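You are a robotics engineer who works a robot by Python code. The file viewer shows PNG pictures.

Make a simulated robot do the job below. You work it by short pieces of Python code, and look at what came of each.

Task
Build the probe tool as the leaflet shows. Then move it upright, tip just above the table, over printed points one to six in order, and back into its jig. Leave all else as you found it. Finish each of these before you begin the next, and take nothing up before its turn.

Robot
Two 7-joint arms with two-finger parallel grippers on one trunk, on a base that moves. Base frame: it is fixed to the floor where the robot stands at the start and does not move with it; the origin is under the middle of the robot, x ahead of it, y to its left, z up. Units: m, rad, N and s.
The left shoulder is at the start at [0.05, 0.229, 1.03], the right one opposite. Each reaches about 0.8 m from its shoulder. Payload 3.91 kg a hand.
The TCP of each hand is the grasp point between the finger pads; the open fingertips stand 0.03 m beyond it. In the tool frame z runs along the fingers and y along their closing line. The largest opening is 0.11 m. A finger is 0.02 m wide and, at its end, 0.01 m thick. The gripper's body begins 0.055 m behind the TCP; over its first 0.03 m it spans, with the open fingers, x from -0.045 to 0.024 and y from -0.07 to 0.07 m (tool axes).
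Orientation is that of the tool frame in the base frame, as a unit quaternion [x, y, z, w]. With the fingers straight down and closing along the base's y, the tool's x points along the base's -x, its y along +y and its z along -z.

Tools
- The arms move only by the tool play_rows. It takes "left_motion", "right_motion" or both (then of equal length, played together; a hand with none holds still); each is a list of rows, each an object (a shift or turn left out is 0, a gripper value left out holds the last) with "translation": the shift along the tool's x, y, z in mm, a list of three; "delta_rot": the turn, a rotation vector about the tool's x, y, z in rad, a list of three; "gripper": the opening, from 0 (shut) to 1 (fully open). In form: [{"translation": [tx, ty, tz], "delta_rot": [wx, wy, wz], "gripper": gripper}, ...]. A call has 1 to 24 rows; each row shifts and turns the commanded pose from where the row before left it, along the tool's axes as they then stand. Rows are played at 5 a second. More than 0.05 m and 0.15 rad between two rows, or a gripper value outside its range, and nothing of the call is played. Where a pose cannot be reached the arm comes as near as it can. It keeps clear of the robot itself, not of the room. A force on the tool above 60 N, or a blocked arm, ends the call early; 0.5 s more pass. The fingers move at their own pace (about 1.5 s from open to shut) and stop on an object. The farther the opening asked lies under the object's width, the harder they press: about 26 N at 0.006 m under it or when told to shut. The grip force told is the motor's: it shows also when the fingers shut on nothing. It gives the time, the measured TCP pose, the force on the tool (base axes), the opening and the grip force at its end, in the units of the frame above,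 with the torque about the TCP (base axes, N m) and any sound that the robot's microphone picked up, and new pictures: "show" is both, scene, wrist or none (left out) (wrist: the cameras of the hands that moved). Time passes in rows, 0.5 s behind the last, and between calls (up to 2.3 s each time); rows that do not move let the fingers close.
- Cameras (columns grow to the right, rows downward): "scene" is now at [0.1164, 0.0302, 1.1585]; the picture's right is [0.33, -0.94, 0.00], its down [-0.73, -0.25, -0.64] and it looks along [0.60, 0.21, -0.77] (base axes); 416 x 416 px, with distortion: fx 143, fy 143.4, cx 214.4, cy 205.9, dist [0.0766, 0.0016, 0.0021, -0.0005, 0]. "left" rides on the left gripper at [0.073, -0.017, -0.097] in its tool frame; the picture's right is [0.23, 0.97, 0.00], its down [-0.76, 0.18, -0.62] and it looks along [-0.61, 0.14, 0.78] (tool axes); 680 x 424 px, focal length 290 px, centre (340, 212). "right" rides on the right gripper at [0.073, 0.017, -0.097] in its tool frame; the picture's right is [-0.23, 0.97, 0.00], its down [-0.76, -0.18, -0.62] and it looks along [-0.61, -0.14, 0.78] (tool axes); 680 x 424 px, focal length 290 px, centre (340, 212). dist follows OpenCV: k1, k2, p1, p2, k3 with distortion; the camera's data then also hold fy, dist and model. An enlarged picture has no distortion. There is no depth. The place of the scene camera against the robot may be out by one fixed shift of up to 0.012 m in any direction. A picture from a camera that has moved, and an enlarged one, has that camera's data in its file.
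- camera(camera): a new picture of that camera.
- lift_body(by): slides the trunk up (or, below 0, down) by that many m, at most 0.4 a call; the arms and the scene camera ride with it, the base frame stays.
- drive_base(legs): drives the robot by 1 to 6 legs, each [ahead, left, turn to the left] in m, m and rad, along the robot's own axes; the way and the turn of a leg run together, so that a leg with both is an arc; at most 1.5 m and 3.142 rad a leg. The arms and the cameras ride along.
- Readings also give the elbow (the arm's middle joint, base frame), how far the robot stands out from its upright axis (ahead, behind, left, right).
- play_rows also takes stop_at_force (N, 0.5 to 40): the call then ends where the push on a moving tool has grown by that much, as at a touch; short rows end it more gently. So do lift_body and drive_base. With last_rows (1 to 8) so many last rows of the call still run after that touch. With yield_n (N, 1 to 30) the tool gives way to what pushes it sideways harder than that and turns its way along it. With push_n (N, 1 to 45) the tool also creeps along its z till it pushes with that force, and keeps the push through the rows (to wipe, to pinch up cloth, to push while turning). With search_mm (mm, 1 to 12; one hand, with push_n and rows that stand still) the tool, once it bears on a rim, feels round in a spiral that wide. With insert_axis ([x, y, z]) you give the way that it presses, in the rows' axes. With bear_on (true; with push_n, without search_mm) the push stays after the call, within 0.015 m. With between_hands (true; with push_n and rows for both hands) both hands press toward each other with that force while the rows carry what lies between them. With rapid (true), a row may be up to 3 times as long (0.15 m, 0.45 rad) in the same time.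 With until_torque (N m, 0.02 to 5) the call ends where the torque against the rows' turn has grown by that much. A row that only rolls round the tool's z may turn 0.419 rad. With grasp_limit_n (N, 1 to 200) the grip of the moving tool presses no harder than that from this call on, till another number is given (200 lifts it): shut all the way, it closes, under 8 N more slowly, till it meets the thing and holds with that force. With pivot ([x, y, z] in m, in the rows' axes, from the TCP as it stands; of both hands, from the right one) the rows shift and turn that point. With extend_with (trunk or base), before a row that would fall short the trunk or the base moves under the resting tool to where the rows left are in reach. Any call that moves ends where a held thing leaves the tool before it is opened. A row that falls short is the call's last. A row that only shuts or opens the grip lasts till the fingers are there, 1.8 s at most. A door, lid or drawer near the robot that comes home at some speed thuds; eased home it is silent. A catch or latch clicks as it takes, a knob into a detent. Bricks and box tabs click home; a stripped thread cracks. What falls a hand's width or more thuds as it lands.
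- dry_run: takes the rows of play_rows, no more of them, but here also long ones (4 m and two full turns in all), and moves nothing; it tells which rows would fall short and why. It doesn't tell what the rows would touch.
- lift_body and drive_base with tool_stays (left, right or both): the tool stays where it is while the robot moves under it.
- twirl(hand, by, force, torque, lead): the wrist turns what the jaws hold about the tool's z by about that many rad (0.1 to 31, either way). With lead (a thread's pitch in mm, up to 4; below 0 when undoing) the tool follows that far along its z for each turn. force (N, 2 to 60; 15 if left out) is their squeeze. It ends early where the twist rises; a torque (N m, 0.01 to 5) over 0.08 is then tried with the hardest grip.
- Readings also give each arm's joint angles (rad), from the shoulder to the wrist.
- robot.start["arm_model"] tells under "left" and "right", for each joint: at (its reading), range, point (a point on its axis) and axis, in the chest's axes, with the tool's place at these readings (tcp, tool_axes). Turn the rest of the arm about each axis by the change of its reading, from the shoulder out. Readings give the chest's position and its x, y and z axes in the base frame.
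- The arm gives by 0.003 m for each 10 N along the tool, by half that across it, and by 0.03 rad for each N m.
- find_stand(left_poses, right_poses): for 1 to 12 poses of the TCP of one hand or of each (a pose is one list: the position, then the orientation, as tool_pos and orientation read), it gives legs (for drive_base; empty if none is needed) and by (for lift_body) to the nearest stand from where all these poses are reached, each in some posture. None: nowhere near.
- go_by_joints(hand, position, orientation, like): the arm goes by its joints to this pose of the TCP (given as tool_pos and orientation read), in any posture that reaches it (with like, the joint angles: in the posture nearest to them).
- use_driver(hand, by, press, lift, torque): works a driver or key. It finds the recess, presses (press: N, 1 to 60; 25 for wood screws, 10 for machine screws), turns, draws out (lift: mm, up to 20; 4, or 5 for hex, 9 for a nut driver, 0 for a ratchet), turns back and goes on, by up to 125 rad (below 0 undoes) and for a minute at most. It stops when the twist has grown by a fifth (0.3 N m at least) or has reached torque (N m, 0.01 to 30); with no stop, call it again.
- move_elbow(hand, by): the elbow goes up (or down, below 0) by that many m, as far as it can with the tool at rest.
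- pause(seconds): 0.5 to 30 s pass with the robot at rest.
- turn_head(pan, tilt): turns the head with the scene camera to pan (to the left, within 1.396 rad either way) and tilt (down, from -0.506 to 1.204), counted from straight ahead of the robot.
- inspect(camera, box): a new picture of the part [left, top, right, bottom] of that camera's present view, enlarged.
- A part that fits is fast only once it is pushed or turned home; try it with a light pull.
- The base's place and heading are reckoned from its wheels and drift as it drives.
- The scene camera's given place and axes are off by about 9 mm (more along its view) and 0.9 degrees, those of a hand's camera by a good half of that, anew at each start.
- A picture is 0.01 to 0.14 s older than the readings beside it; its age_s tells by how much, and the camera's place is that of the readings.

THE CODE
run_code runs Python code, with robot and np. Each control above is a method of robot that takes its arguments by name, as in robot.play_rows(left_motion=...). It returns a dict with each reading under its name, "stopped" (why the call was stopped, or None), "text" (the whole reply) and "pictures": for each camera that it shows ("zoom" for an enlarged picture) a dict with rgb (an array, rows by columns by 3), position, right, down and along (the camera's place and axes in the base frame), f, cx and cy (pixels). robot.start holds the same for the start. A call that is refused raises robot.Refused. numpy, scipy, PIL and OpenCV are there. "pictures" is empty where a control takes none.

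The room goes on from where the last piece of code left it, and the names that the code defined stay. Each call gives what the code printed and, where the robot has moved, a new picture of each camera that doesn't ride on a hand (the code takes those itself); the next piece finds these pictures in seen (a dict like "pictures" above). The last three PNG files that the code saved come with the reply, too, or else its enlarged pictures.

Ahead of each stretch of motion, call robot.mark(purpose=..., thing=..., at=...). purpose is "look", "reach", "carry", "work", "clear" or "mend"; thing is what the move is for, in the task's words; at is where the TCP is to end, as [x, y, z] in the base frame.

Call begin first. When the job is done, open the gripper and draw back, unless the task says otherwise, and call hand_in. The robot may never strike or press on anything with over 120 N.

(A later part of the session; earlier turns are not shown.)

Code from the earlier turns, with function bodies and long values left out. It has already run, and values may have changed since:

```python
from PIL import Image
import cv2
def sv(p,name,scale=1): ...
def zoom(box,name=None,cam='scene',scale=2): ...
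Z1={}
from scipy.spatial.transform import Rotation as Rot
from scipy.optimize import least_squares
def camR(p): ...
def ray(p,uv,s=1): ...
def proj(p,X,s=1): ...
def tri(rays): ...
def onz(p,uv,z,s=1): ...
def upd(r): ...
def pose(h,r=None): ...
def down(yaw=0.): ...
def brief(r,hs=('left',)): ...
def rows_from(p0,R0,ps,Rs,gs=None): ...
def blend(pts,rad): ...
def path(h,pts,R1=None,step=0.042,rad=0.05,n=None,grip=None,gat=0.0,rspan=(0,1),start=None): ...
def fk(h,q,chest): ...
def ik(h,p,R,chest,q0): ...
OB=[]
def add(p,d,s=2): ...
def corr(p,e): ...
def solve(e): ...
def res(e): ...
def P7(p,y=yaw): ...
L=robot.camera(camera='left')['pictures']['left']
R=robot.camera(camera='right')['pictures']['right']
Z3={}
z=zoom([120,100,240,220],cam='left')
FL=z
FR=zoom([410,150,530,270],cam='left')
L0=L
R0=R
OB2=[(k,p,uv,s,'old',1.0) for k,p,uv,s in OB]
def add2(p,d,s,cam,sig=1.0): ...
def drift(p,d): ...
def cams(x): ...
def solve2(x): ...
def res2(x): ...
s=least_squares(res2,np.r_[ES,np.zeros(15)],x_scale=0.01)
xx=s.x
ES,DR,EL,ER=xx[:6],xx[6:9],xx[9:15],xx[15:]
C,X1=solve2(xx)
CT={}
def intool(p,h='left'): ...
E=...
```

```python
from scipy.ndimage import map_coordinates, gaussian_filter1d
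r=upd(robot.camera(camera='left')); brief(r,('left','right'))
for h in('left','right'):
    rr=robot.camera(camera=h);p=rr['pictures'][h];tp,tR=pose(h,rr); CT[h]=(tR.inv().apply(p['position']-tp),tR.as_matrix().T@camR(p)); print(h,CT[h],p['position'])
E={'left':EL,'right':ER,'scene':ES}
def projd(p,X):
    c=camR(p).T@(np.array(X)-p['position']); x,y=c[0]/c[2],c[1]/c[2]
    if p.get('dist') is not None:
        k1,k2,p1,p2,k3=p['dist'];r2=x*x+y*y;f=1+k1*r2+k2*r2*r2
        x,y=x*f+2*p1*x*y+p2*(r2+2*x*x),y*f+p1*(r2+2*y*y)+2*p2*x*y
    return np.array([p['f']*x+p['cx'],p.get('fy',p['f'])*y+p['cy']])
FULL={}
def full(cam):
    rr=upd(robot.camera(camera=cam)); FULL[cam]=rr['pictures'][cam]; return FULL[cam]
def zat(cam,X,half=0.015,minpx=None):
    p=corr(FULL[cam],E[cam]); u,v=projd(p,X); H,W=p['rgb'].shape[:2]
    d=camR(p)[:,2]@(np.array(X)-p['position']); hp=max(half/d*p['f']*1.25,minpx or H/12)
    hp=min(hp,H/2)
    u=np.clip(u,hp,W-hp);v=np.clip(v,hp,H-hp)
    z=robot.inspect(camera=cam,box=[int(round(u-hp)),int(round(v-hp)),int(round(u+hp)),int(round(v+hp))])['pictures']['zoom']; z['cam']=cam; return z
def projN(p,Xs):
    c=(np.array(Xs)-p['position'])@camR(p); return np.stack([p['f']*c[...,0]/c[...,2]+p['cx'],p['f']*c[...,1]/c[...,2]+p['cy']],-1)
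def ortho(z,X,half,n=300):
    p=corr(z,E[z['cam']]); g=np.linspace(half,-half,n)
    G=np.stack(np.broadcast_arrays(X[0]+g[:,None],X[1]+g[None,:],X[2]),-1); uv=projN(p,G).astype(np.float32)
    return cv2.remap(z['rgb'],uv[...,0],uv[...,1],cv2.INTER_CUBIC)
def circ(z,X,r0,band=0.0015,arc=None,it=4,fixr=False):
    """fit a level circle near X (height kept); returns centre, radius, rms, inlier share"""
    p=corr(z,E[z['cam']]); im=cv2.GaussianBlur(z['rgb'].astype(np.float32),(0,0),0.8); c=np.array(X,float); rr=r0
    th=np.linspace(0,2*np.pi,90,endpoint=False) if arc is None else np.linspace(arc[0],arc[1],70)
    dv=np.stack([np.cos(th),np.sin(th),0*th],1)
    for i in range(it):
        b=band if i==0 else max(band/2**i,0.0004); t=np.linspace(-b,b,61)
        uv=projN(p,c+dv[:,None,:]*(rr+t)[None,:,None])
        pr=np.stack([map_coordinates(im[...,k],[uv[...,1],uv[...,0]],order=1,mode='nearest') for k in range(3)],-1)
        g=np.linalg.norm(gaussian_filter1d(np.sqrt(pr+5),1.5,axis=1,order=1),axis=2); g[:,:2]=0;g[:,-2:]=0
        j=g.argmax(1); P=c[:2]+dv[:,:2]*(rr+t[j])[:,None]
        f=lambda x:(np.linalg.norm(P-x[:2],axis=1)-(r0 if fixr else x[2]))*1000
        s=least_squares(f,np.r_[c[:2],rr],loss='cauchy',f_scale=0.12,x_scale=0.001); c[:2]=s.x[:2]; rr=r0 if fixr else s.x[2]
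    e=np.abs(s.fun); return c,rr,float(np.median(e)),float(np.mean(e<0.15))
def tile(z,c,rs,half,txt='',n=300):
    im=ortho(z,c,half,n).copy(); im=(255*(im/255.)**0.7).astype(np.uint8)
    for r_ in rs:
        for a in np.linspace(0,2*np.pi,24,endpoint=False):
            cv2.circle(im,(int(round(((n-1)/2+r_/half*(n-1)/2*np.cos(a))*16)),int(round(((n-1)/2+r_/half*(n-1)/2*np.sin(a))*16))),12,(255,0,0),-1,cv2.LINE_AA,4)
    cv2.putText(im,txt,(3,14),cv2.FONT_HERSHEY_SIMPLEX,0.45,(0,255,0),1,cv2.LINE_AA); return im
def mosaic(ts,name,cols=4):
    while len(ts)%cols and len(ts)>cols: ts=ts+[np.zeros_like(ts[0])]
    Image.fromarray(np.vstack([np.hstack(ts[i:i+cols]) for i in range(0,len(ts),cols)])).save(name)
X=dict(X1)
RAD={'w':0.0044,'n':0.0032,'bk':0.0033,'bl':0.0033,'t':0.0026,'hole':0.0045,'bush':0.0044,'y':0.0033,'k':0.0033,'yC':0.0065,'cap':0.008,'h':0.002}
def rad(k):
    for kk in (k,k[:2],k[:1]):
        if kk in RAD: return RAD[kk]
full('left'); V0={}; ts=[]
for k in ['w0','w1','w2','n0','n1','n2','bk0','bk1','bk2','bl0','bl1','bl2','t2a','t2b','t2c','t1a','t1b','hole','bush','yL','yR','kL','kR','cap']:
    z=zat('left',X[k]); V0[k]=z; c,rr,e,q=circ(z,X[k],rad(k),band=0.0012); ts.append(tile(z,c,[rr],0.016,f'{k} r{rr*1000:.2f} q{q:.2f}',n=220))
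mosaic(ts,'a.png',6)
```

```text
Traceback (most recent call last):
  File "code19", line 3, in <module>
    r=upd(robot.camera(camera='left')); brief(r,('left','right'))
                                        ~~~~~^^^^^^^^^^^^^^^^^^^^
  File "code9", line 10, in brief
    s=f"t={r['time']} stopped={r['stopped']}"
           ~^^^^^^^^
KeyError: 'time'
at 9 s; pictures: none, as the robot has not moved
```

```python
print(r.keys(), r['text'])
for h in('left','right'):
    p=robot.camera(camera=h)['pictures'][h]; print(h,p['position'],p['along'])
print(L0['position'],R0['position'],R0['along'])
E={'left':EL,'right':ER,'scene':ES}
def projd(p,X):
    c=camR(p).T@(np.array(X)-p['position']); x,y=c[0]/c[2],c[1]/c[2]
    if p.get('dist') is not None:
        k1,k2,p1,p2,k3=p['dist'];r2=x*x+y*y;f=1+k1*r2+k2*r2*r2
        x,y=x*f+2*p1*x*y+p2*(r2+2*x*x),y*f+p1*(r2+2*y*y)+2*p2*x*y
    return np.array([p['f']*x+p['cx'],p.get('fy',p['f'])*y+p['cy']])
FULL={}
def full(cam):
    FULL[cam]=robot.camera(camera=cam)['pictures'][cam]; FULL[cam]['cam']=cam; return FULL[cam]
def zat(cam,X,half=0.015,minpx=None):
    p=corr(FULL[cam],E[cam]); u,v=projd(p,X); H,W=p['rgb'].shape[:2]
    d=camR(p)[:,2]@(np.array(X)-p['position']); hp=max(half/d*p['f']*1.25,minpx or H/12)
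    hp=min(hp,H/2)
    u=np.clip(u,hp,W-hp);v=np.clip(v,hp,H-hp)
    z=robot.inspect(camera=cam,box=[int(round(u-hp)),int(round(v-hp)),int(round(u+hp)),int(round(v+hp))])['pictures']['zoom']; z['cam']=cam; return z
def projN(p,Xs):
    c=(np.array(Xs)-p['position'])@camR(p); return np.stack([p['f']*c[...,0]/c[...,2]+p['cx'],p['f']*c[...,1]/c[...,2]+p['cy']],-1)
def ortho(z,X,half,n=300):
    p=corr(z,E[z['cam']]); g=np.linspace(half,-half,n)
    G=np.stack(np.broadcast_arrays(X[0]+g[:,None],X[1]+g[None,:],X[2]),-1); uv=projN(p,G).astype(np.float32)
    return cv2.remap(z['rgb'],uv[...,0],uv[...,1],cv2.INTER_CUBIC)
def circ(z,X,r0,band=0.0015,arc=None,it=4,fixr=False):
    p=corr(z,E[z['cam']]); im=cv2.GaussianBlur(z['rgb'].astype(np.float32),(0,0),0.8); c=np.array(X,float); rr=r0
    th=np.linspace(0,2*np.pi,90,endpoint=False) if arc is None else np.linspace(arc[0],arc[1],70)
    dv=np.stack([np.cos(th),np.sin(th),0*th],1)
    for i in range(it):
        b=band if i==0 else max(band/2**i,0.0004); t=np.linspace(-b,b,61)
        uv=projN(p,c+dv[:,None,:]*(rr+t)[None,:,None])
        pr=np.stack([map_coordinates(im[...,k],[uv[...,1],uv[...,0]],order=1,mode='nearest') for k in range(3)],-1)
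        g=np.linalg.norm(gaussian_filter1d(np.sqrt(pr+5),1.5,axis=1,order=1),axis=2); g[:,:2]=0;g[:,-2:]=0
        j=g.argmax(1); P=c[:2]+dv[:,:2]*(rr+t[j])[:,None]
        f=lambda x:(np.linalg.norm(P-x[:2],axis=1)-(r0 if fixr else x[2]))*1000
        s=least_squares(f,np.r_[c[:2],rr],loss='cauchy',f_scale=0.12,x_scale=0.001); c[:2]=s.x[:2]; rr=r0 if fixr else s.x[2]
    e=np.abs(s.fun); return c,rr,float(np.median(e)),float(np.mean(e<0.15))
def tile(z,c,rs,half,txt='',n=300):
    im=ortho(z,c,half,n).copy(); im=(255*(im/255.)**0.7).astype(np.uint8)
    for r_ in rs:
        for a in np.linspace(0,2*np.pi,16,endpoint=False):
            cv2.circle(im,(int(round(((n-1)/2+r_/half*(n-1)/2*np.cos(a))*16)),int(round(((n-1)/2+r_/half*(n-1)/2*np.sin(a))*16))),10,(255,0,0),-1,cv2.LINE_AA,4)
    cv2.putText(im,txt,(3,14),cv2.FONT_HERSHEY_SIMPLEX,0.45,(0,255,0),1,cv2.LINE_AA); return im
def mosaic(ts,name,cols=4):
    while len(ts)%cols and len(ts)>cols: ts=ts+[np.zeros_like(ts[0])]
    Image.fromarray(np.vstack([np.hstack(ts[i:i+cols]) for i in range(0,len(ts),cols)])).save(name)
from scipy.ndimage import map_coordinates, gaussian_filter1d
X=dict(X1)
RAD={'w':0.0044,'n':0.0032,'bk':0.0033,'bl':0.0033,'t':0.0026,'hole':0.0045,'bush':0.0044,'y':0.0033,'k':0.0033,'yC':0.0065,'cap':0.008,'h':0.002}
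def rad(k):
    for kk in (k,k[:2],k[:1]):
        if kk in RAD: return RAD[kk]
full('left'); V0={}; ts=[]
for k in ['w0','w1','w2','n0','n1','n2','bk0','bk1','bk2','bl0','bl1','bl2','t2a','t2b','t2c','t1a','t1b','hole','bush','yL','yR','kL','kR','cap']:
    z=zat('left',X[k]); V0[k]=z; c,rr,e,q=circ(z,X[k],rad(k),band=0.0012); ts.append(tile(z,c,[rr],0.016,f'{k} r{rr*1000:.2f} q{q:.2f}',n=220))
mosaic(ts,'a.png',6)
```

```text
dict_keys(['stopped', 'text', 'taken', 'pictures']) taken
left [ 0.4996 -0.0166  1.1251] [ 0.6182  0.0938 -0.7804]
right [ 0.4556 -0.4291  1.1262] [ 0.597  -0.1849 -0.7807]
[ 0.4996 -0.0166  1.1251] [ 0.4556 -0.4291  1.1262] [ 0.597  -0.1849 -0.7807]
at 9 s; pictures: a.png
```

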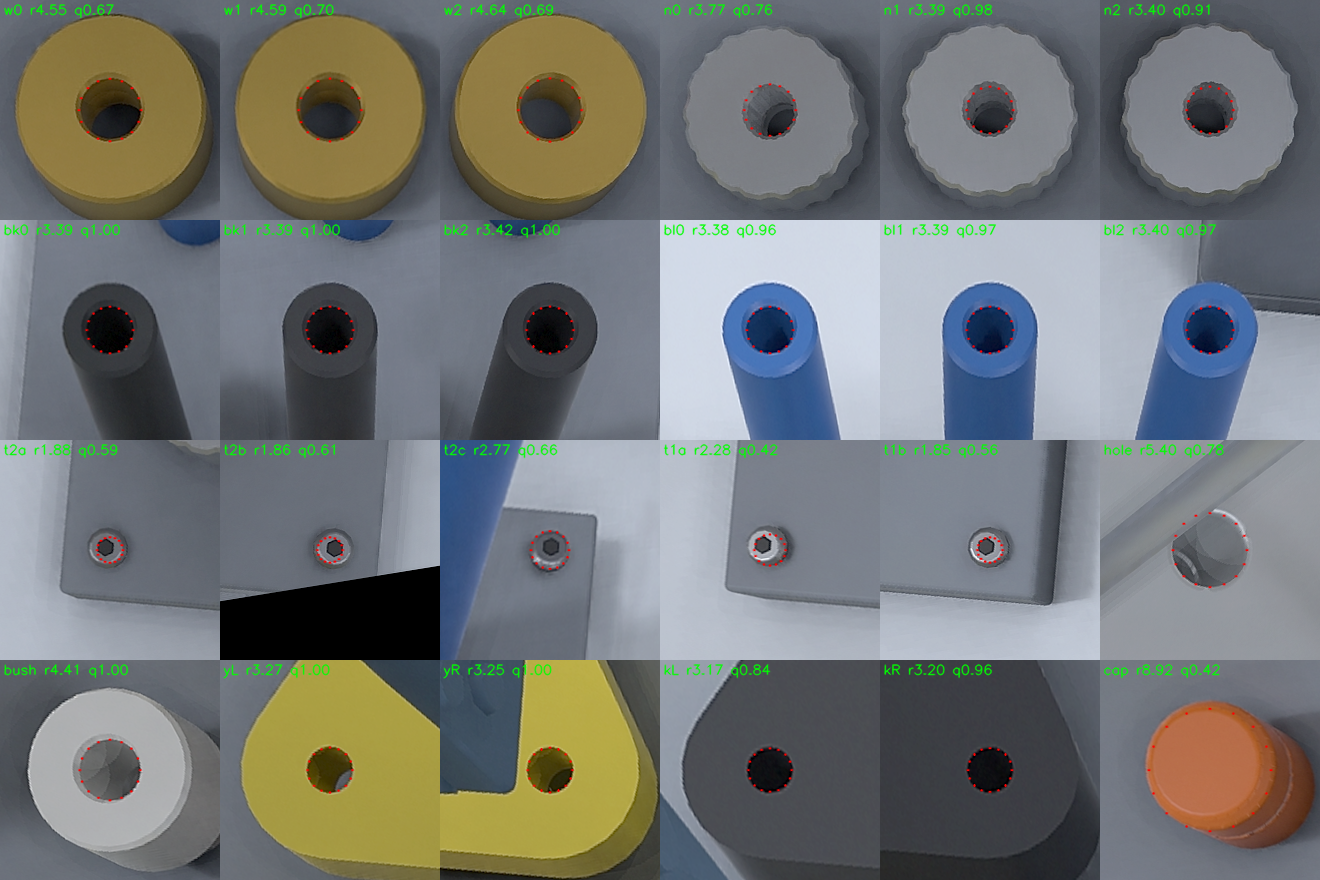

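```python
r=upd(robot.pause(seconds=0.5)); brief(r,('left','right'))
for h in('left','right'):
    p=full(h);tp,tR=pose(h); print(h,tR.inv().apply(p['position']-tp))
YAW=-0.085
def play(h,rows,**kw):
    r=upd(robot.play_rows(**{h+'_motion':rows},**kw)); brief(r,(h,)); return r
tgt=np.array([X['sh'][0]-0.002,X['sh'][1],1.025])
rows=path('left',[[0.70,-0.07,1.06],tgt],down(YAW),grip=0.32,rad=0.1)
print(len(rows),robot.dry_run(left_motion=rows)['text'])
robot.mark(purpose='reach',thing='probe shaft',at=[X['sh'][0],X['sh'][1],0.977])
r=play('left',rows)
p=full('left'); sv(p,'a.png',1.5);tp,tR=pose('left'); print(tR.inv().apply(p['position']-tp))
```

```text
t=10.0 stopped=None
 left p=[ 0.5741 -0.0056  1.0288] rot=[-0.002 -0.002 -0.072] F=[0.5, 0.5, -0.9] T=[0.01, 0.02, -0.01] w=0.1101 gf=0.1 q=[0.805, 0.709, -0.881, 2.278, 1.197, -2.009, 1.285]
 right p=[ 0.5265 -0.4528  1.0312] rot=[-0.002  0.002 -0.074] F=[0.1, 0.4, 0.2] T=[0.02, -0.04, -0.02] w=0.11 gf=0.1 q=[0.51, 1.192, -0.545, 2.34, 1.328, -1.796, 0.934]
left [ 0.0731 -0.0166 -0.0964]
right [ 0.0724  0.0181 -0.0951]
8 every row is in reach
t=12.0 stopped=None
 left p=[ 0.7919 -0.1121  1.0244] rot=[ 0.002  0.    -0.088] F=[-0.7, -0.2, 0.2] T=[0.0, -0.02, 0.0] w=0.0348 gf=0.1 q=[1.332, 0.243, -1.299, 1.157, 1.271, -1.67, 0.855]
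left joints allow a turn about the tool's z of: [3.84, -2.443]
[ 0.0719 -0.0173 -0.0973]
at 12 s; pictures: scene, a.png
```

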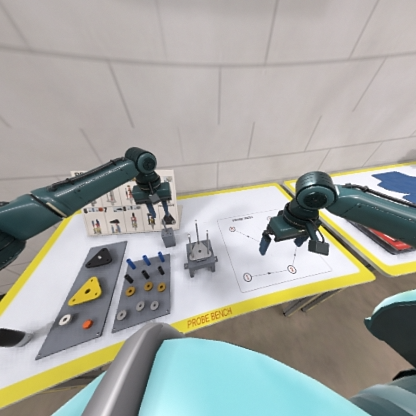

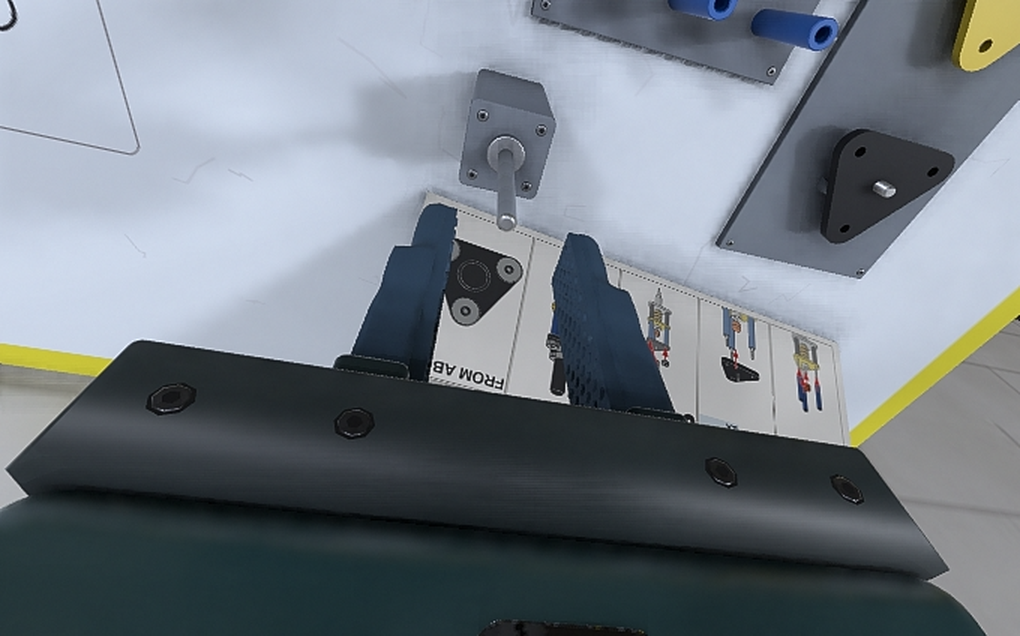

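```python
V1={};ts=[]
for k,r0 in [('bl0',.0034),('kL',.0032),('kR',.0032),('kB',.0032),('yB',.0032),('sh',.003),('t2c',.0012),('t2d',.0012),('h0',.0012),('h1',.0012),('h2',.0012),('h3',.0012)]:
    z=zat('left',X[k],half=0.012); V1[k]=z; c,rr,e,q=circ(z,X[k],r0,band=0.0012); ts.append(tile(z,c,[rr],0.012,f'{k} r{rr*1000:.2f} q{q:.2f}',n=260)); print(k,(c-X[k])*1000)
mosaic(ts,'a.png',4)
SH1=zoom([270,60,410,200],'b.png','left',2)
```

```text
bl0 [-0.1825 -0.2313  0.    ]
kL [0.9233 0.2813 0.    ]
kR [ 0.1089 -0.0277  0.    ]
kB [0.98   0.8597 0.    ]
yB [-0.1431  0.6703  0.    ]
sh [1.9146 0.3893 0.    ]
t2c [0.7784 0.5119 0.    ]
t2d [-0.7035  0.8532  0.    ]
h0 [-11632.4842  -9891.4216      0.    ]
h1 [0.2894 0.63   0.    ]
h2 [0.0381 1.1403 0.    ]
h3 [0.1701 0.3191 0.    ]
at 12 s; pictures: a.png, b.png
```

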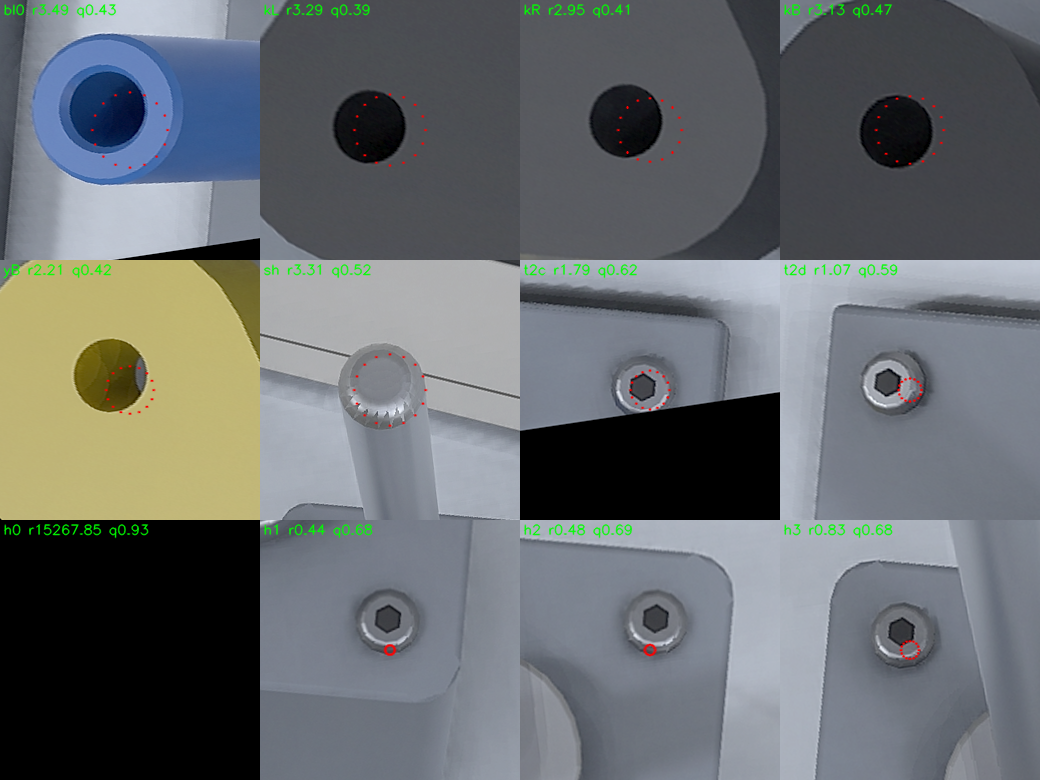

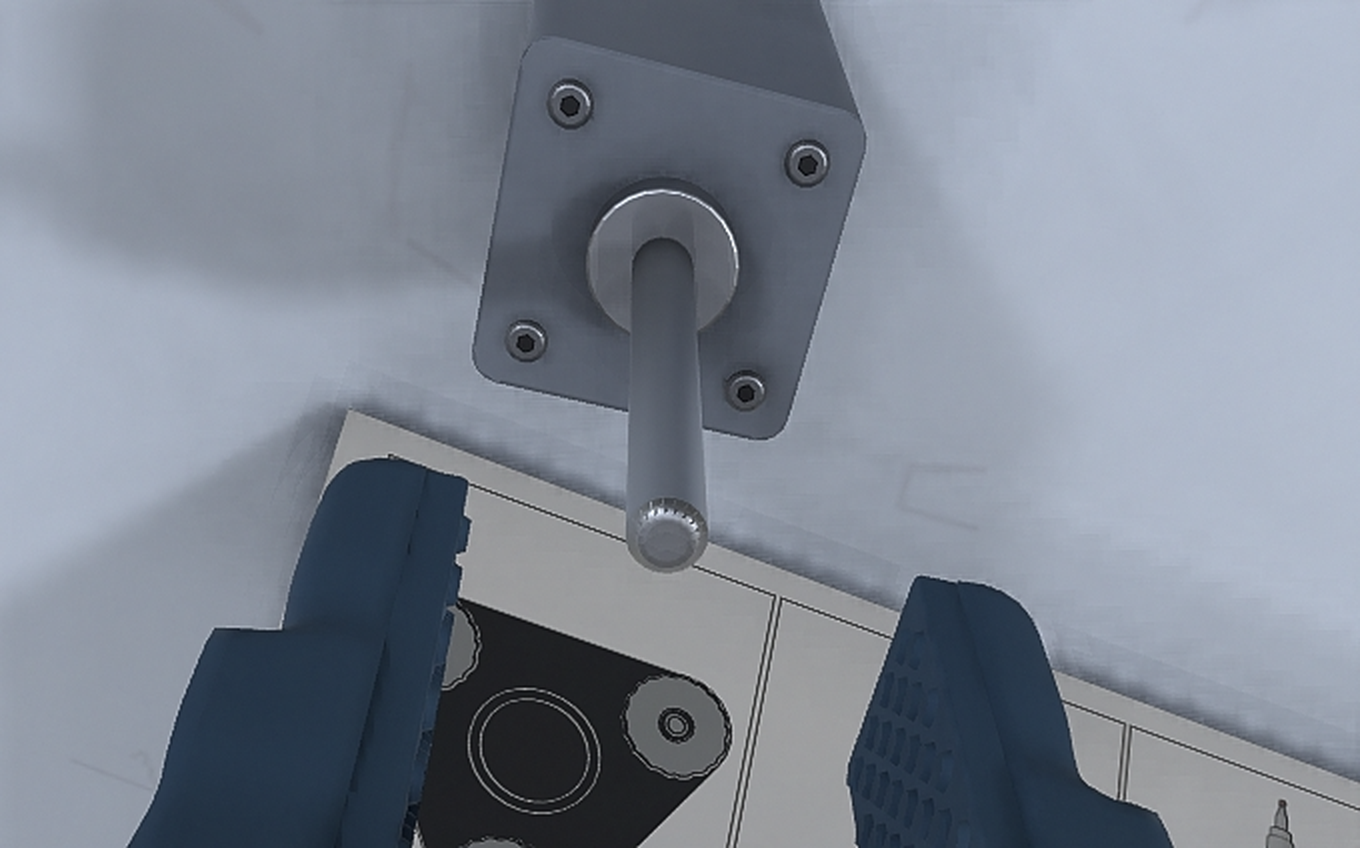

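```python
def coarse(z,Xc,r0,rng=0.004,pol=1):
    half=rng+r0+0.0015; res_=0.0001; n=int(2*half/res_)|1
    im=cv2.cvtColor(ortho(z,Xc,half,n),cv2.COLOR_RGB2GRAY).astype(np.float32); im=np.log(im+15); px=2*half/(n-1)
    m=int((r0+0.001)/px); yy,xx_=np.mgrid[-m:m+1,-m:m+1]; d=np.hypot(yy,xx_)*px
    w=min(0.0007,r0*0.6)
    a=((d>r0)&(d<r0+w)).astype(np.float32); b=((d<=r0)&(d>r0-w)).astype(np.float32); K=a/a.sum()-b/b.sum()
    Rm=cv2.filter2D(im,-1,K)*pol; k=int(rng/px); c0=n//2; sub=Rm[c0-k:c0+k+1,c0-k:c0+k+1]
    i,j=np.unravel_index(sub.argmax(),sub.shape); return np.array(Xc)+[-(i-k)*px,-(j-k)*px,0]
def find(z,Xc,r0,rng=0.004,pol=1):
    c=coarse(z,Xc,r0,rng,pol); return circ(z,c,r0,band=0.0005,it=3)
VW={}; OBS=[]   # views and observations (name, view, camera ray xy, sigma)
def vkey(p,cam):
    key=(cam,)+tuple(np.round(p['position'],4))+tuple(np.round(p['along'],4))
    VW.setdefault(key,(np.array(p['position'],float),camR(p),cam)); return key
def obs_uv(k,p,uv,s,cam,sig):
    o,d=ray(p,uv,s); c=camR(p).T@d; OBS.append((k,vkey(p,cam),c[:2]/c[2],sig/s/p['f']))
def obs_X(k,z,c,sig=0.0005):
    p=corr(z,E[z['cam']]); v=camR(p).T@(c-p['position']); OBS.append((k,vkey(z,z['cam']),v[:2]/v[2],sig))
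for k,p,uv,s,c,sig in OB2:
    if c!='left': obs_uv(k,p,uv,s,c,sig*(2 if k in('handle','cap','stud','sh') else 1.2))
RAD={'w':0.0045,'n':0.0034,'bk':0.0034,'bl':0.0034,'t':0.0011,'hole':0.0052,'bush':0.0044,'y':0.00325,'k':0.0032,'yC':0.0065,'h':0.0011}
def measure(V,name=None,rng=0.004,addit=True,skip=(),half=0.01):
    ts=[];out={}
    for k,z in V.items():
        if k in skip: continue
        c,rr,e,q=find(z,X[k],rad(k),rng); ok=q>0.6 and abs(rr-rad(k))<0.0005 and np.linalg.norm(c-X[k])<rng*1.6
        if ok and addit: obs_X(k,z,c,0.0005 if q>0.85 else 0.001)
        if not ok and np.linalg.norm(c-X[k])>0.02: c=X[k];rr=0
        out[k]=(c,rr,q); ts.append(tile(z,c,[rr],half,f'{k} r{rr*1000:.2f} q{q:.2f} {"" if ok else "NO"}',n=200))
    if name: mosaic(ts,name,6)
    return out
m0=measure(V0,'a.png',skip=('cap','hole'));m1=measure(V1,'b.png',skip=('sh',))
obs_uv('sh',SH1,(666,541),2,'left',2)
```

```text
at 12 s; pictures: a.png, b.png
```

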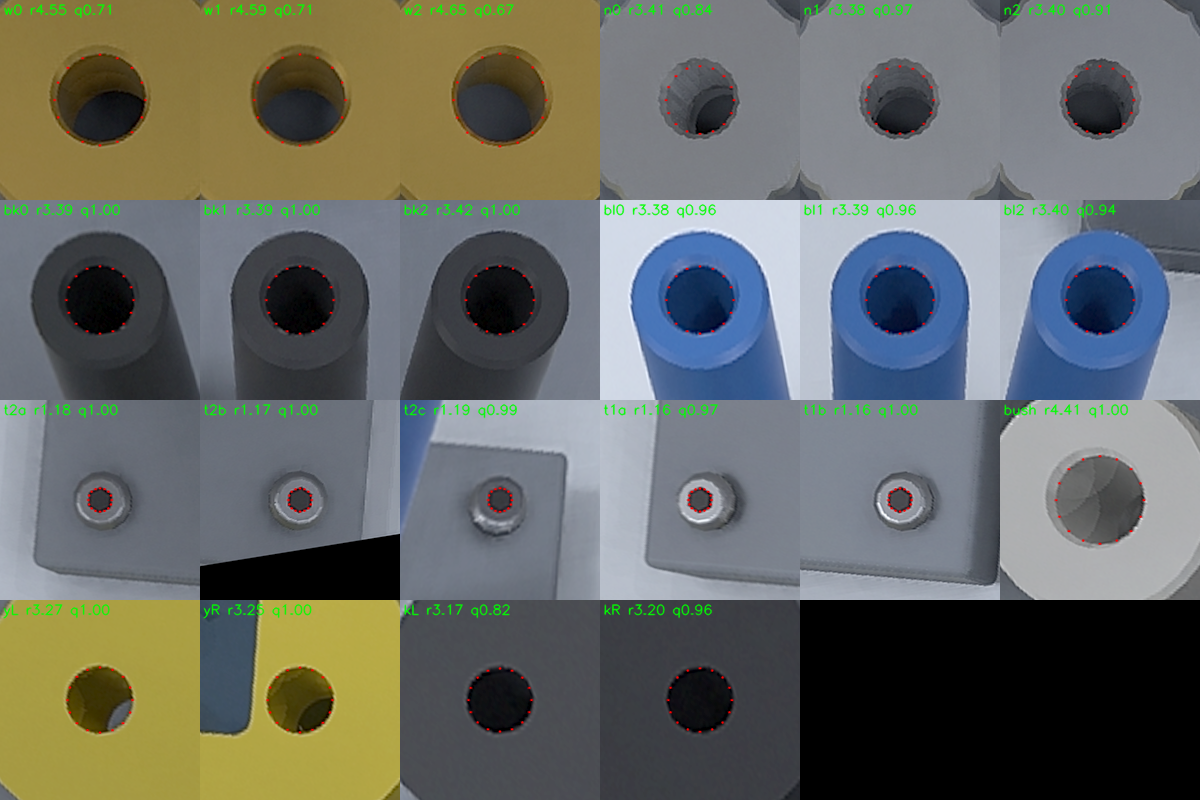

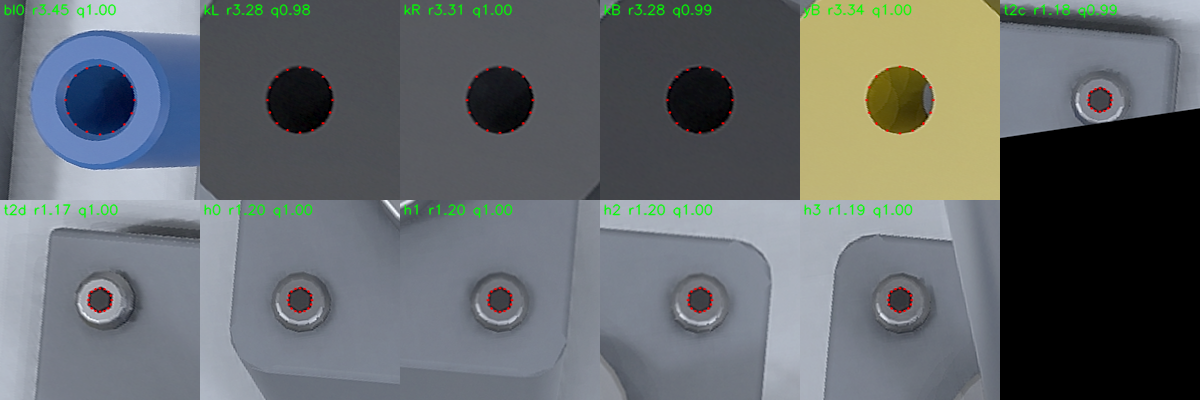

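```python
def orth(M): U,_,V=np.linalg.svd(M); return U@V
CT['left']=(np.array([0.0727,-0.0171,-0.0967]),orth(np.array([[0.2247,-0.7604,-0.6094],[0.9744,0.1762,0.1400],[0,-0.6250,0.7806]])))
CT['right']=(np.array([0.0727,0.0171,-0.0967]),orth(np.array([[-0.2247,-0.7604,-0.6094],[0.9744,-0.1762,-0.1400],[0,-0.6250,0.7806]])))
FING=[]
def addf(h,P,uv,s,x,y):
    o,d=ray(P,uv,s); c=camR(P).T@d; FING.append((h,c/c[2],x,y))
for P,uv,x,y in[(FL,(980,151),1,-.055),(FL,(985,415),-1,-.055),(FR,(532,143),1,.055),(FR,(420,355),-1,.055)]: addf('left',P,uv,2,x,y)
addf('left',SH1,(468,478),2,1,-0.0174);addf('left',SH1,(914,576),2,1,0.0174);addf('left',SH1,(847,775),2,-1,0.0174)
LEV=[['t1a','t1b','t1c','t1d','t2a','t2b','t2c','t2d'],['bk0','bk1','bk2'],['bl0','bl1','bl2'],['w0','w1','w2'],['n0','n1','n2'],['h0','h1','h2','h3'],['yL','yR','yB','yC'],['kL','kR','kB'],['rL','rR','rB'],['fL','fR','fB','hole'],[f'P{i}' for i in range(1,7)]]
DV={}; FP=np.array([0.0097,0.03,0.0])
def bundle(sp=0.0004,sr=0.0006,verbose=True):
    global DR,FP
    ks=sorted({o[0] for o in OBS}); vs=list(VW); ki={k:i for i,k in enumerate(ks)}; vi={v:i for i,v in enumerate(vs)}
    ok=np.array([ki[o[0]] for o in OBS]); ov=np.array([vi[o[1]] for o in OBS]); oxy=np.array([o[2] for o in OBS]); osg=np.array([o[3] for o in OBS])
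    T0=np.array([VW[v][0] for v in vs]); R0_=np.array([VW[v][1] for v in vs]); ci=np.array([{'old':0,'scene':0,'left':1,'right':2}[VW[v][2]] for v in vs]); old=np.array([VW[v][2]=='old' for v in vs])
    nv=len(vs)
    x0=np.r_[E['scene'],E['left'],E['right'],DR,FP,np.ravel([DV.get(v,np.zeros(6)) for v in vs]),np.ravel([X[k] for k in ks])]
    def f(x,det=False):
        Es=x[:18].reshape(3,6); d=x[18:21]; fp=x[21:24]; dv=x[24:24+6*nv].reshape(nv,6); P=x[24+6*nv:].reshape(-1,3)
        e=Es[ci]; Rv=Rot.from_rotvec(dv[:,:3]).as_matrix()@R0_@Rot.from_rotvec(e[:,:3]).as_matrix(); T=T0+np.einsum('nij,nj->ni',R0_,e[:,3:])+dv[:,3:]
        Rz=Rot.from_euler('z',d[2]).as_matrix(); c=np.array([.23,-.14,0])
        T[old]=(T[old]-c)@Rz.T+c+[d[0],d[1],0]; Rv[old]=Rz@Rv[old]
        pc=np.einsum('nji,nj->ni',Rv[ov],P[ok]-T[ov]); re=(pc[:,:2]/pc[:,2:]-oxy)/osg[:,None]
        if det: return re
        out=[(re/np.sqrt(1+(re**2).sum(1,keepdims=True)/18)**0.5).ravel(),(Es/np.array([[.01]*3+[.006]*3,[.006]*3+[.003]*3,[.006]*3+[.003]*3])).ravel(),d/0.02,(fp-[.01,.03,0])/[.001,.0007,.0007],(dv/([sr]*3+[sp]*3)).ravel()]
        g=lambda k:P[ki[k]]
        for G in LEV:
            z=np.array([g(k)[2] for k in G if k in ki]); out.append((z-z.mean())/0.0002)
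        out.append([(g('P1')[2]-g('t2a')[2]+0.008)/0.001])
        for c_ in 'LRB': out.append((g('r'+c_)-g('f'+c_))[:2]/0.0004)
        out.append(((g('rL')+g('rR')+g('rB'))/3-g('hole'))[:2]/0.0003)
        for pre in 'ryk':
            sd=[np.linalg.norm(g(pre+a)-g(pre+b)) for a,b in('LR','RB','BL')]; out.append((np.array(sd)-0.034*3**.5)/0.0002)
        out.append(((g('h0')+g('h1')+g('h2')+g('h3'))/4-g('sh'))[:2]/0.0007)
        for h,c_,sx,y in FING:
            e=Es[1 if h=='left' else 2]; t,Rm=CT[h]; v=(Rm@Rot.from_rotvec(e[:3]).as_matrix()).T@(np.array([sx*fp[0],y+np.sign(y)*fp[2],fp[1]])-t-Rm@e[3:])
            out.append((v[:2]/v[2]-c_[:2])/0.002)
        return np.concatenate([np.ravel(o) for o in out])
    s=least_squares(f,x0,x_scale=0.001,method='lm',max_nfev=12*len(x0)); x=s.x
    E['scene'],E['left'],E['right']=x[:6],x[6:12],x[12:18]; DR=x[18:21];FP=x[21:24]
    for v,d in zip(vs,x[24:24+6*nv].reshape(nv,6)): DV[v]=d
    for k,p in zip(ks,x[24+6*nv:].reshape(-1,3)): X[k]=p
    re=f(x,True)
    if verbose:
        print('rms',np.sqrt(np.mean(re**2)),'E',{k:v*1000 for k,v in E.items()},'FP',FP)
        for v in vs[-6:]: print(v[0],VW[v][0],DV[v]*1000)
        print('bad',[(OBS[i][0],OBS[i][1][0],re[i].round(1)) for i in np.where(np.abs(re).max(1)>3)[0]])
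import time;t=time.time();bundle();print(time.time()-t)
for k in ['sh','hole','rL','rR','rB','h0','t2a','bk0','bl0','w0','n0','yL','kL']: print(k,X[k])
```

```text
rms 0.4463574861864537 E {'left': array([-4.0262, 11.5262,  0.2122, -0.3204,  2.2873, -0.1321]), 'right': array([-4.0002,  3.8599, -7.6712,  1.6549, -0.6544,  1.4755]), 'scene': array([ 4.4782,  6.4998, -3.0821,  5.5176, -3.282 ,  1.9261])} FP [0.0098 0.03   0.0009]
old [ 0.1272 -0.0249  1.1714] [ 0.0569  0.4648 -0.0829 -0.0526  0.3383 -0.0464]
old [ 0.1273 -0.0249  1.4005] [-0.0451 -0.0396  0.22   -0.1975  0.0332  0.0768]
scene [ 0.3572 -0.1752  1.4005] [-0.0575 -0.3606 -0.0402  0.2573  0.03   -0.0292]
right [ 0.4556 -0.4291  1.1262] [-0.0289 -0.0329  0.084   0.0157  0.0259 -0.0277]
left [ 0.4996 -0.0166  1.1251] [ 0.3988 -0.0714 -0.1325 -0.1201  0.2234  0.2008]
left [ 0.7187 -0.1232  1.1217] [-0.2669  0.1215  0.1611 -0.1532 -0.2795 -0.1624]
bad []
3.2879085540771484
sh [ 0.797  -0.1113  0.9677]
hole [ 0.6548 -0.2245  0.8926]
rL [ 0.6404 -0.1938  1.033 ]
rR [ 0.6354 -0.2525  1.033 ]
rB [ 0.6887 -0.2275  1.0331]
h0 [ 0.7827 -0.0943  0.8849]
t2a [0.545  0.072  0.8075]
bk0 [0.6695 0.0405 0.8565]
bl0 [0.7218 0.036  0.8702]
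w0 [0.6326 0.0376 0.8173]
n0 [0.5688 0.0528 0.8207]
yL [0.6646 0.1963 0.8267]
kL [0.7844 0.186  0.829 ]
at 12 s; pictures: none, as the robot has not moved
```

```python
def hold(n,g=None): return [({'gripper':g} if g is not None else {'translation':[0,0,0]}) for _ in range(n)]
g=np.array([X['sh'][0],X['sh'][1],0.978])
rows=path('left',[g+[0,0,0.025],g],down(YAW),step=0.02,rad=0.015,grip=0.25)+hold(1,0.0)
robot.mark(purpose='reach',thing='probe shaft',at=g.tolist())
r=play('left',rows)
p=full('left');G1=zoom([270,90,410,230],'a.png','left',2); G1['cam']='left'
V={k:zat('left',X[k],0.01) for k in['h0','h1','h2','h3','kL','kR','kB']}
m=measure(V,'b.png'); print({k:(v[0]-X[k])*1000 for k,v in m.items()})
```

```text
t=13.9 stopped=None
 left p=[ 0.7964 -0.1116  0.978 ] rot=[-0.006  0.004 -0.086] F=[-1.2, -0.1, -0.6] T=[0.03, 0.02, -0.03] w=0.0072 gf=26.2 q=[1.283, 0.227, -1.347, 1.087, 1.255, -1.574, 0.815]
left joints allow a turn about the tool's z of: [3.84, -2.269]
{'h0': array([-0.6837, -0.0975,  0.    ]), 'h1': array([-0.6749, -0.1267,  0.    ]), 'h2': array([-0.6588, -0.1475,  0.    ]), 'h3': array([-0.659 , -0.1201,  0.    ]), 'kL': array([-0.8612, -0.1761,  0.    ]), 'kR': array([-0.8348, -0.1893,  0.    ]), 'kB': array([-0.837 , -0.2025,  0.    ])}
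at 14 s; pictures: scene, a.png, b.png
```

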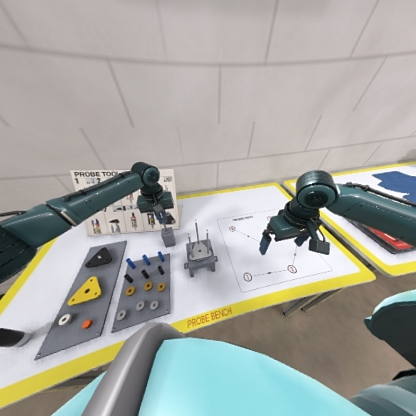

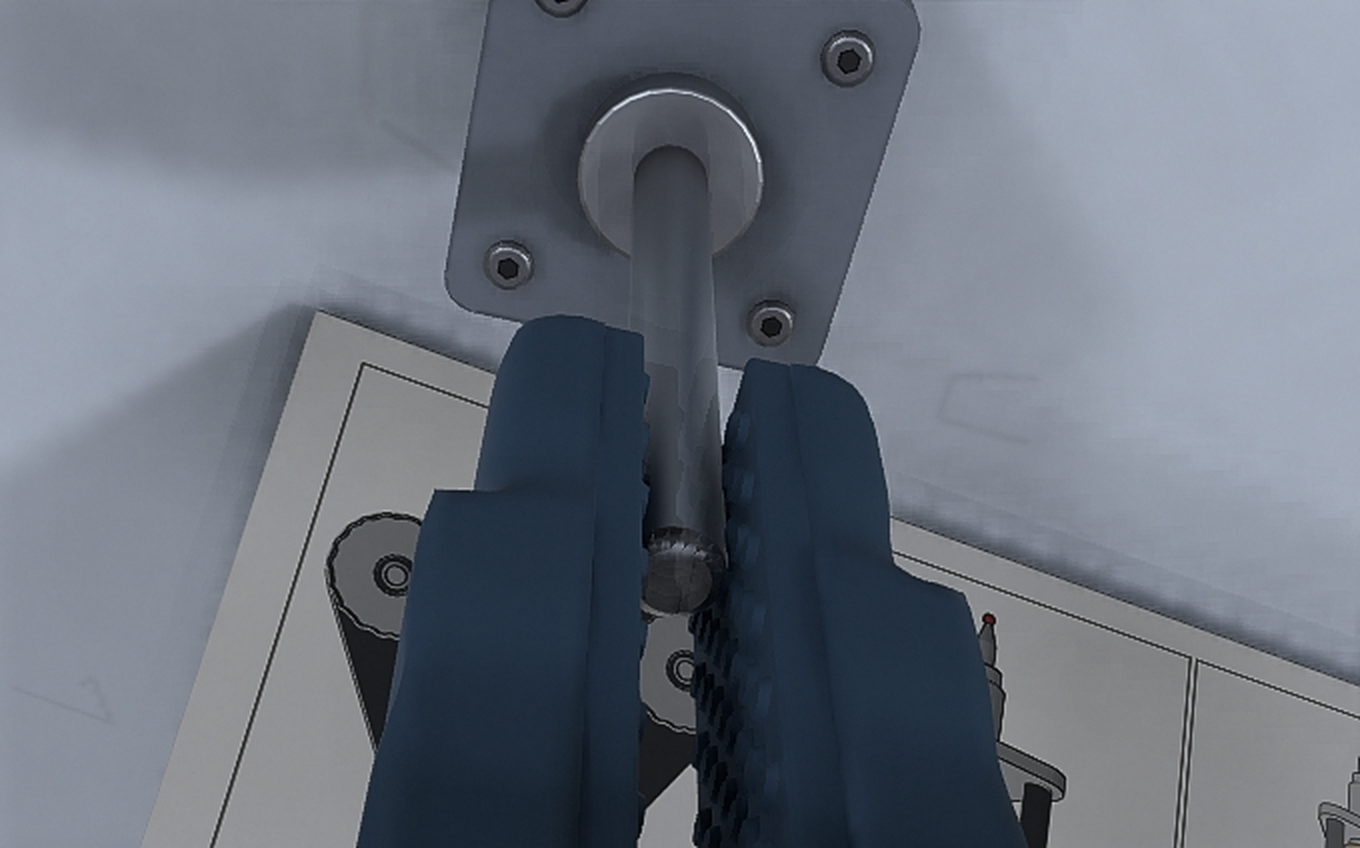

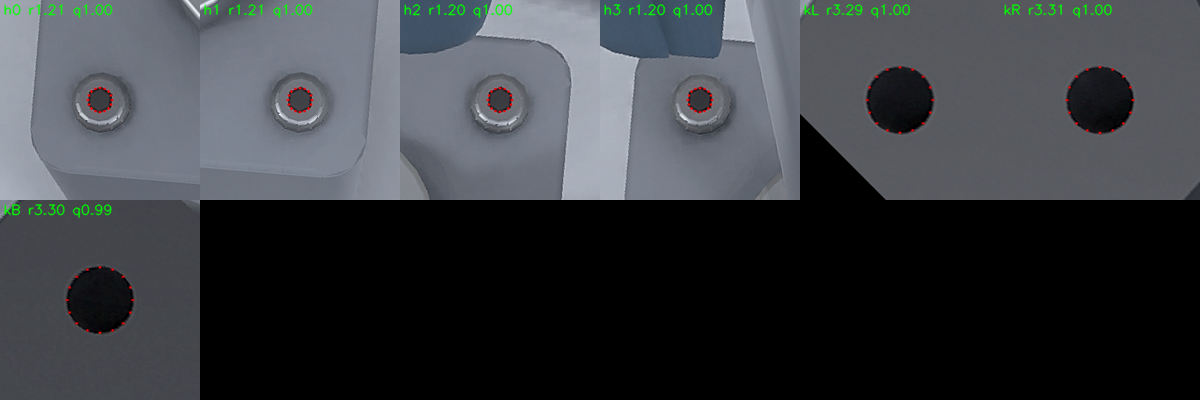

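```python
p0,R0_=pose('left'); H=X['hole'].copy()
tgt=np.array([H[0],H[1],1.088])
rows=path('left',[[p0[0],p0[1],1.10],[H[0]+0.04,H[1]+0.057,1.093],tgt],down(YAW),step=0.03,rad=[0.028,0.04],rspan=(0.35,0.8))
print(len(rows),robot.dry_run(left_motion=rows)['text'])
robot.mark(purpose='carry',thing='probe shaft',at=[H[0],H[1],0.9875])
r=play('left',rows)
p=full('left');sv(p,'a.png',1.5)
J1=zat('left',H+[0,0,0.02],0.06); sv(J1,'b.png',2)
full('scene');JS=zat('scene',H+[0,0,0.03],0.06); sv(JS,'c.png',2)
```

```text
12 every row is in reach
t=16.7 stopped=None
 left p=[ 0.6558 -0.2244  1.0883] rot=[ 0.002  0.    -0.086] F=[0.0, 0.1, -1.1] T=[0.01, 0.01, 0.0] w=0.0072 gf=25.9 q=[1.438, 0.077, -1.339, 1.506, 1.419, -1.784, 1.386]
left joints allow a turn about the tool's z of: [4.363, -1.571]
at 17 s; pictures: scene, a.png, b.png, c.png
```

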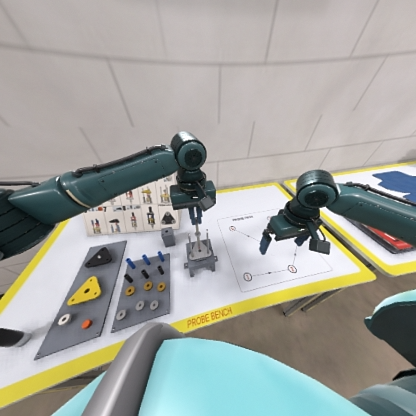

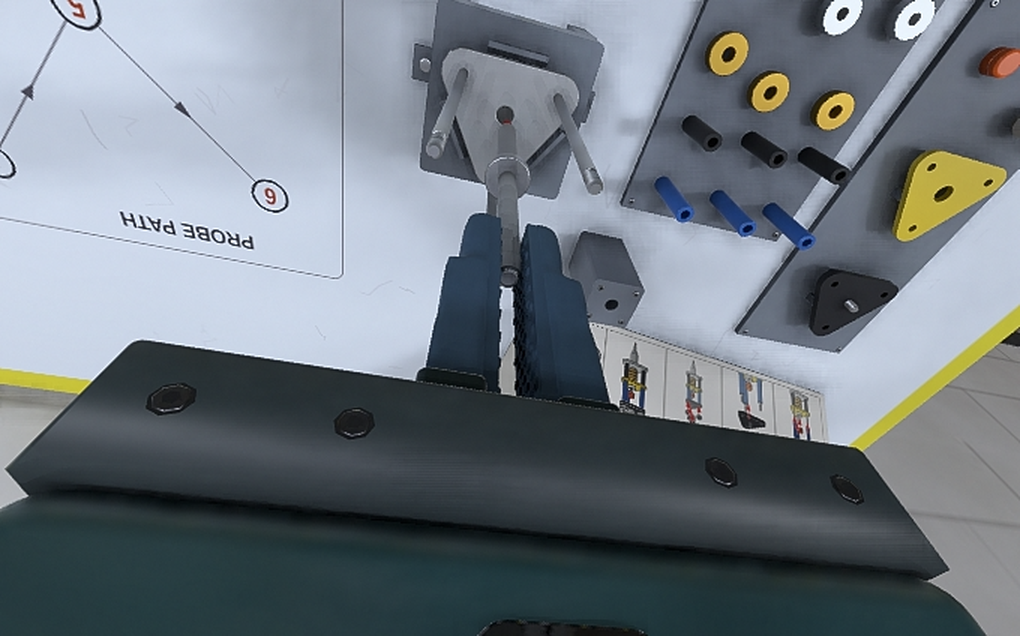

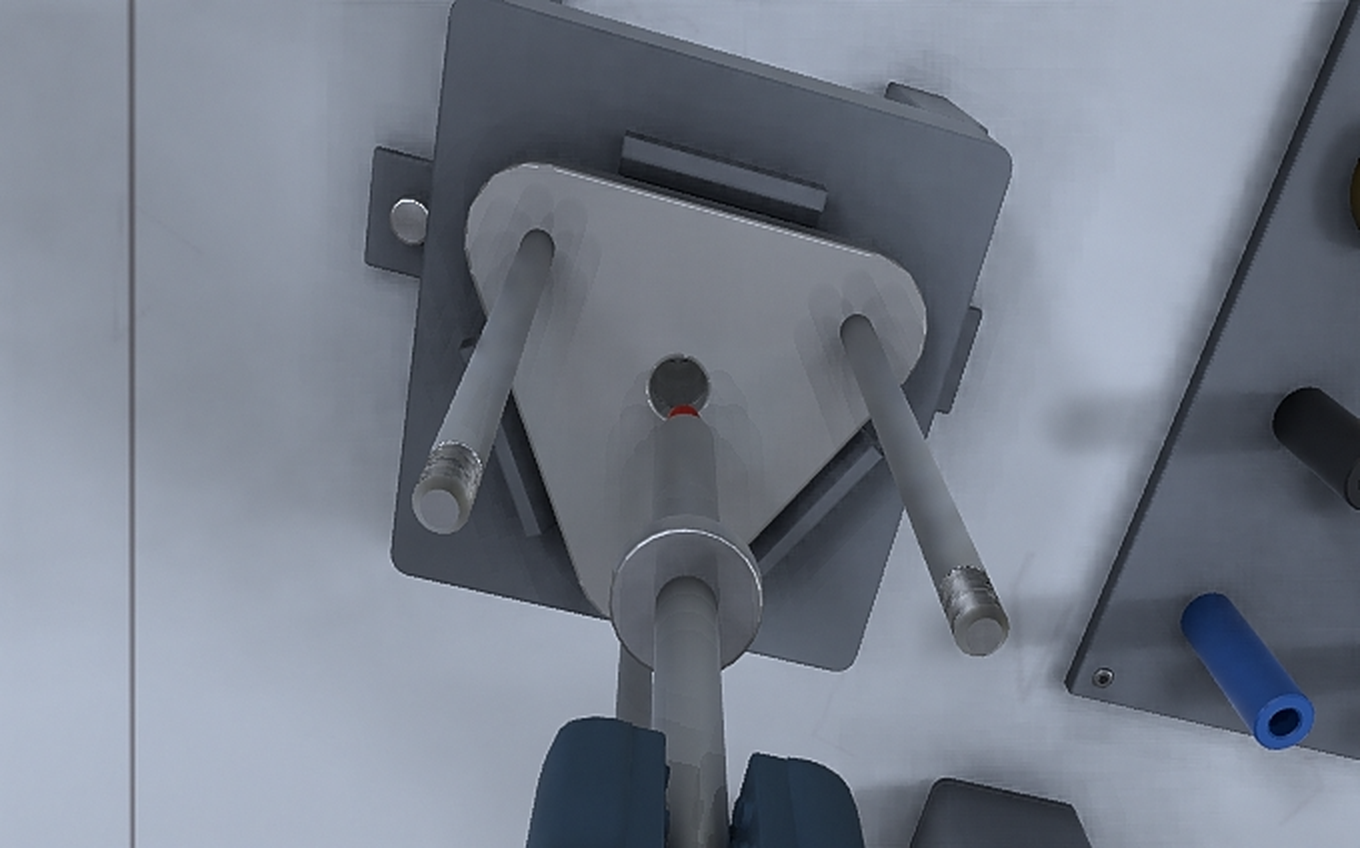

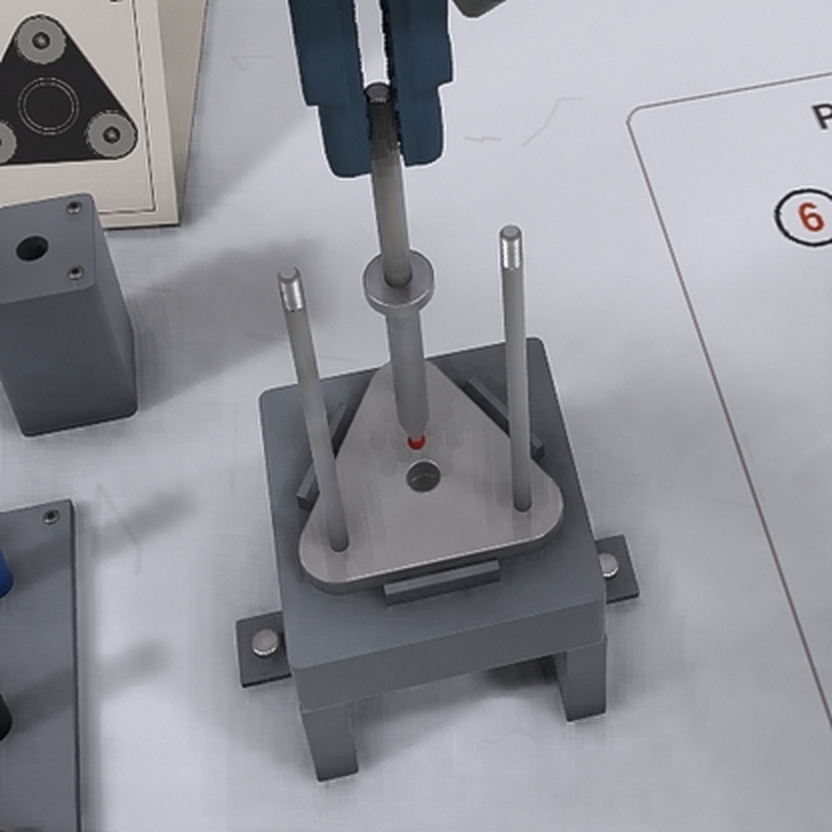

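```python
V2={k:zat('left',X[k],0.012) for k in['w0','w1','w2','n0','n1','bk1','bk2','bl0','bl1','bl2','t2c','t1c','yL','yR','yB','yC','kR','kB']}
m=measure(V2,'a.png')
ts=[];T2={}
for k,r0,pol in[('rL',.002,-1),('rR',.002,-1),('hole',.005,1)]:
    z=zat('left',X[k],0.008);T2[k]=z; c,rr,e,q=find(z,X[k],r0,0.003,pol); ts.append(tile(z,c,[rr],0.008,f'{k} r{rr*1000:.2f} q{q:.2f}',n=400)); print(k,(c-X[k])*1000)
mosaic(ts,'b.png',3)
RS=[]
full('right'); z=zat('right',H+[0,0,0.03],0.06); sv(z,'c.png',1.5); JR=z
```

```text
rL [-3.1354 -3.0077  0.    ]
rR [ 0.9113 -0.5109  0.    ]
hole [-0.2006 -0.4154  0.    ]
at 17 s; pictures: a.png, b.png, c.png
```

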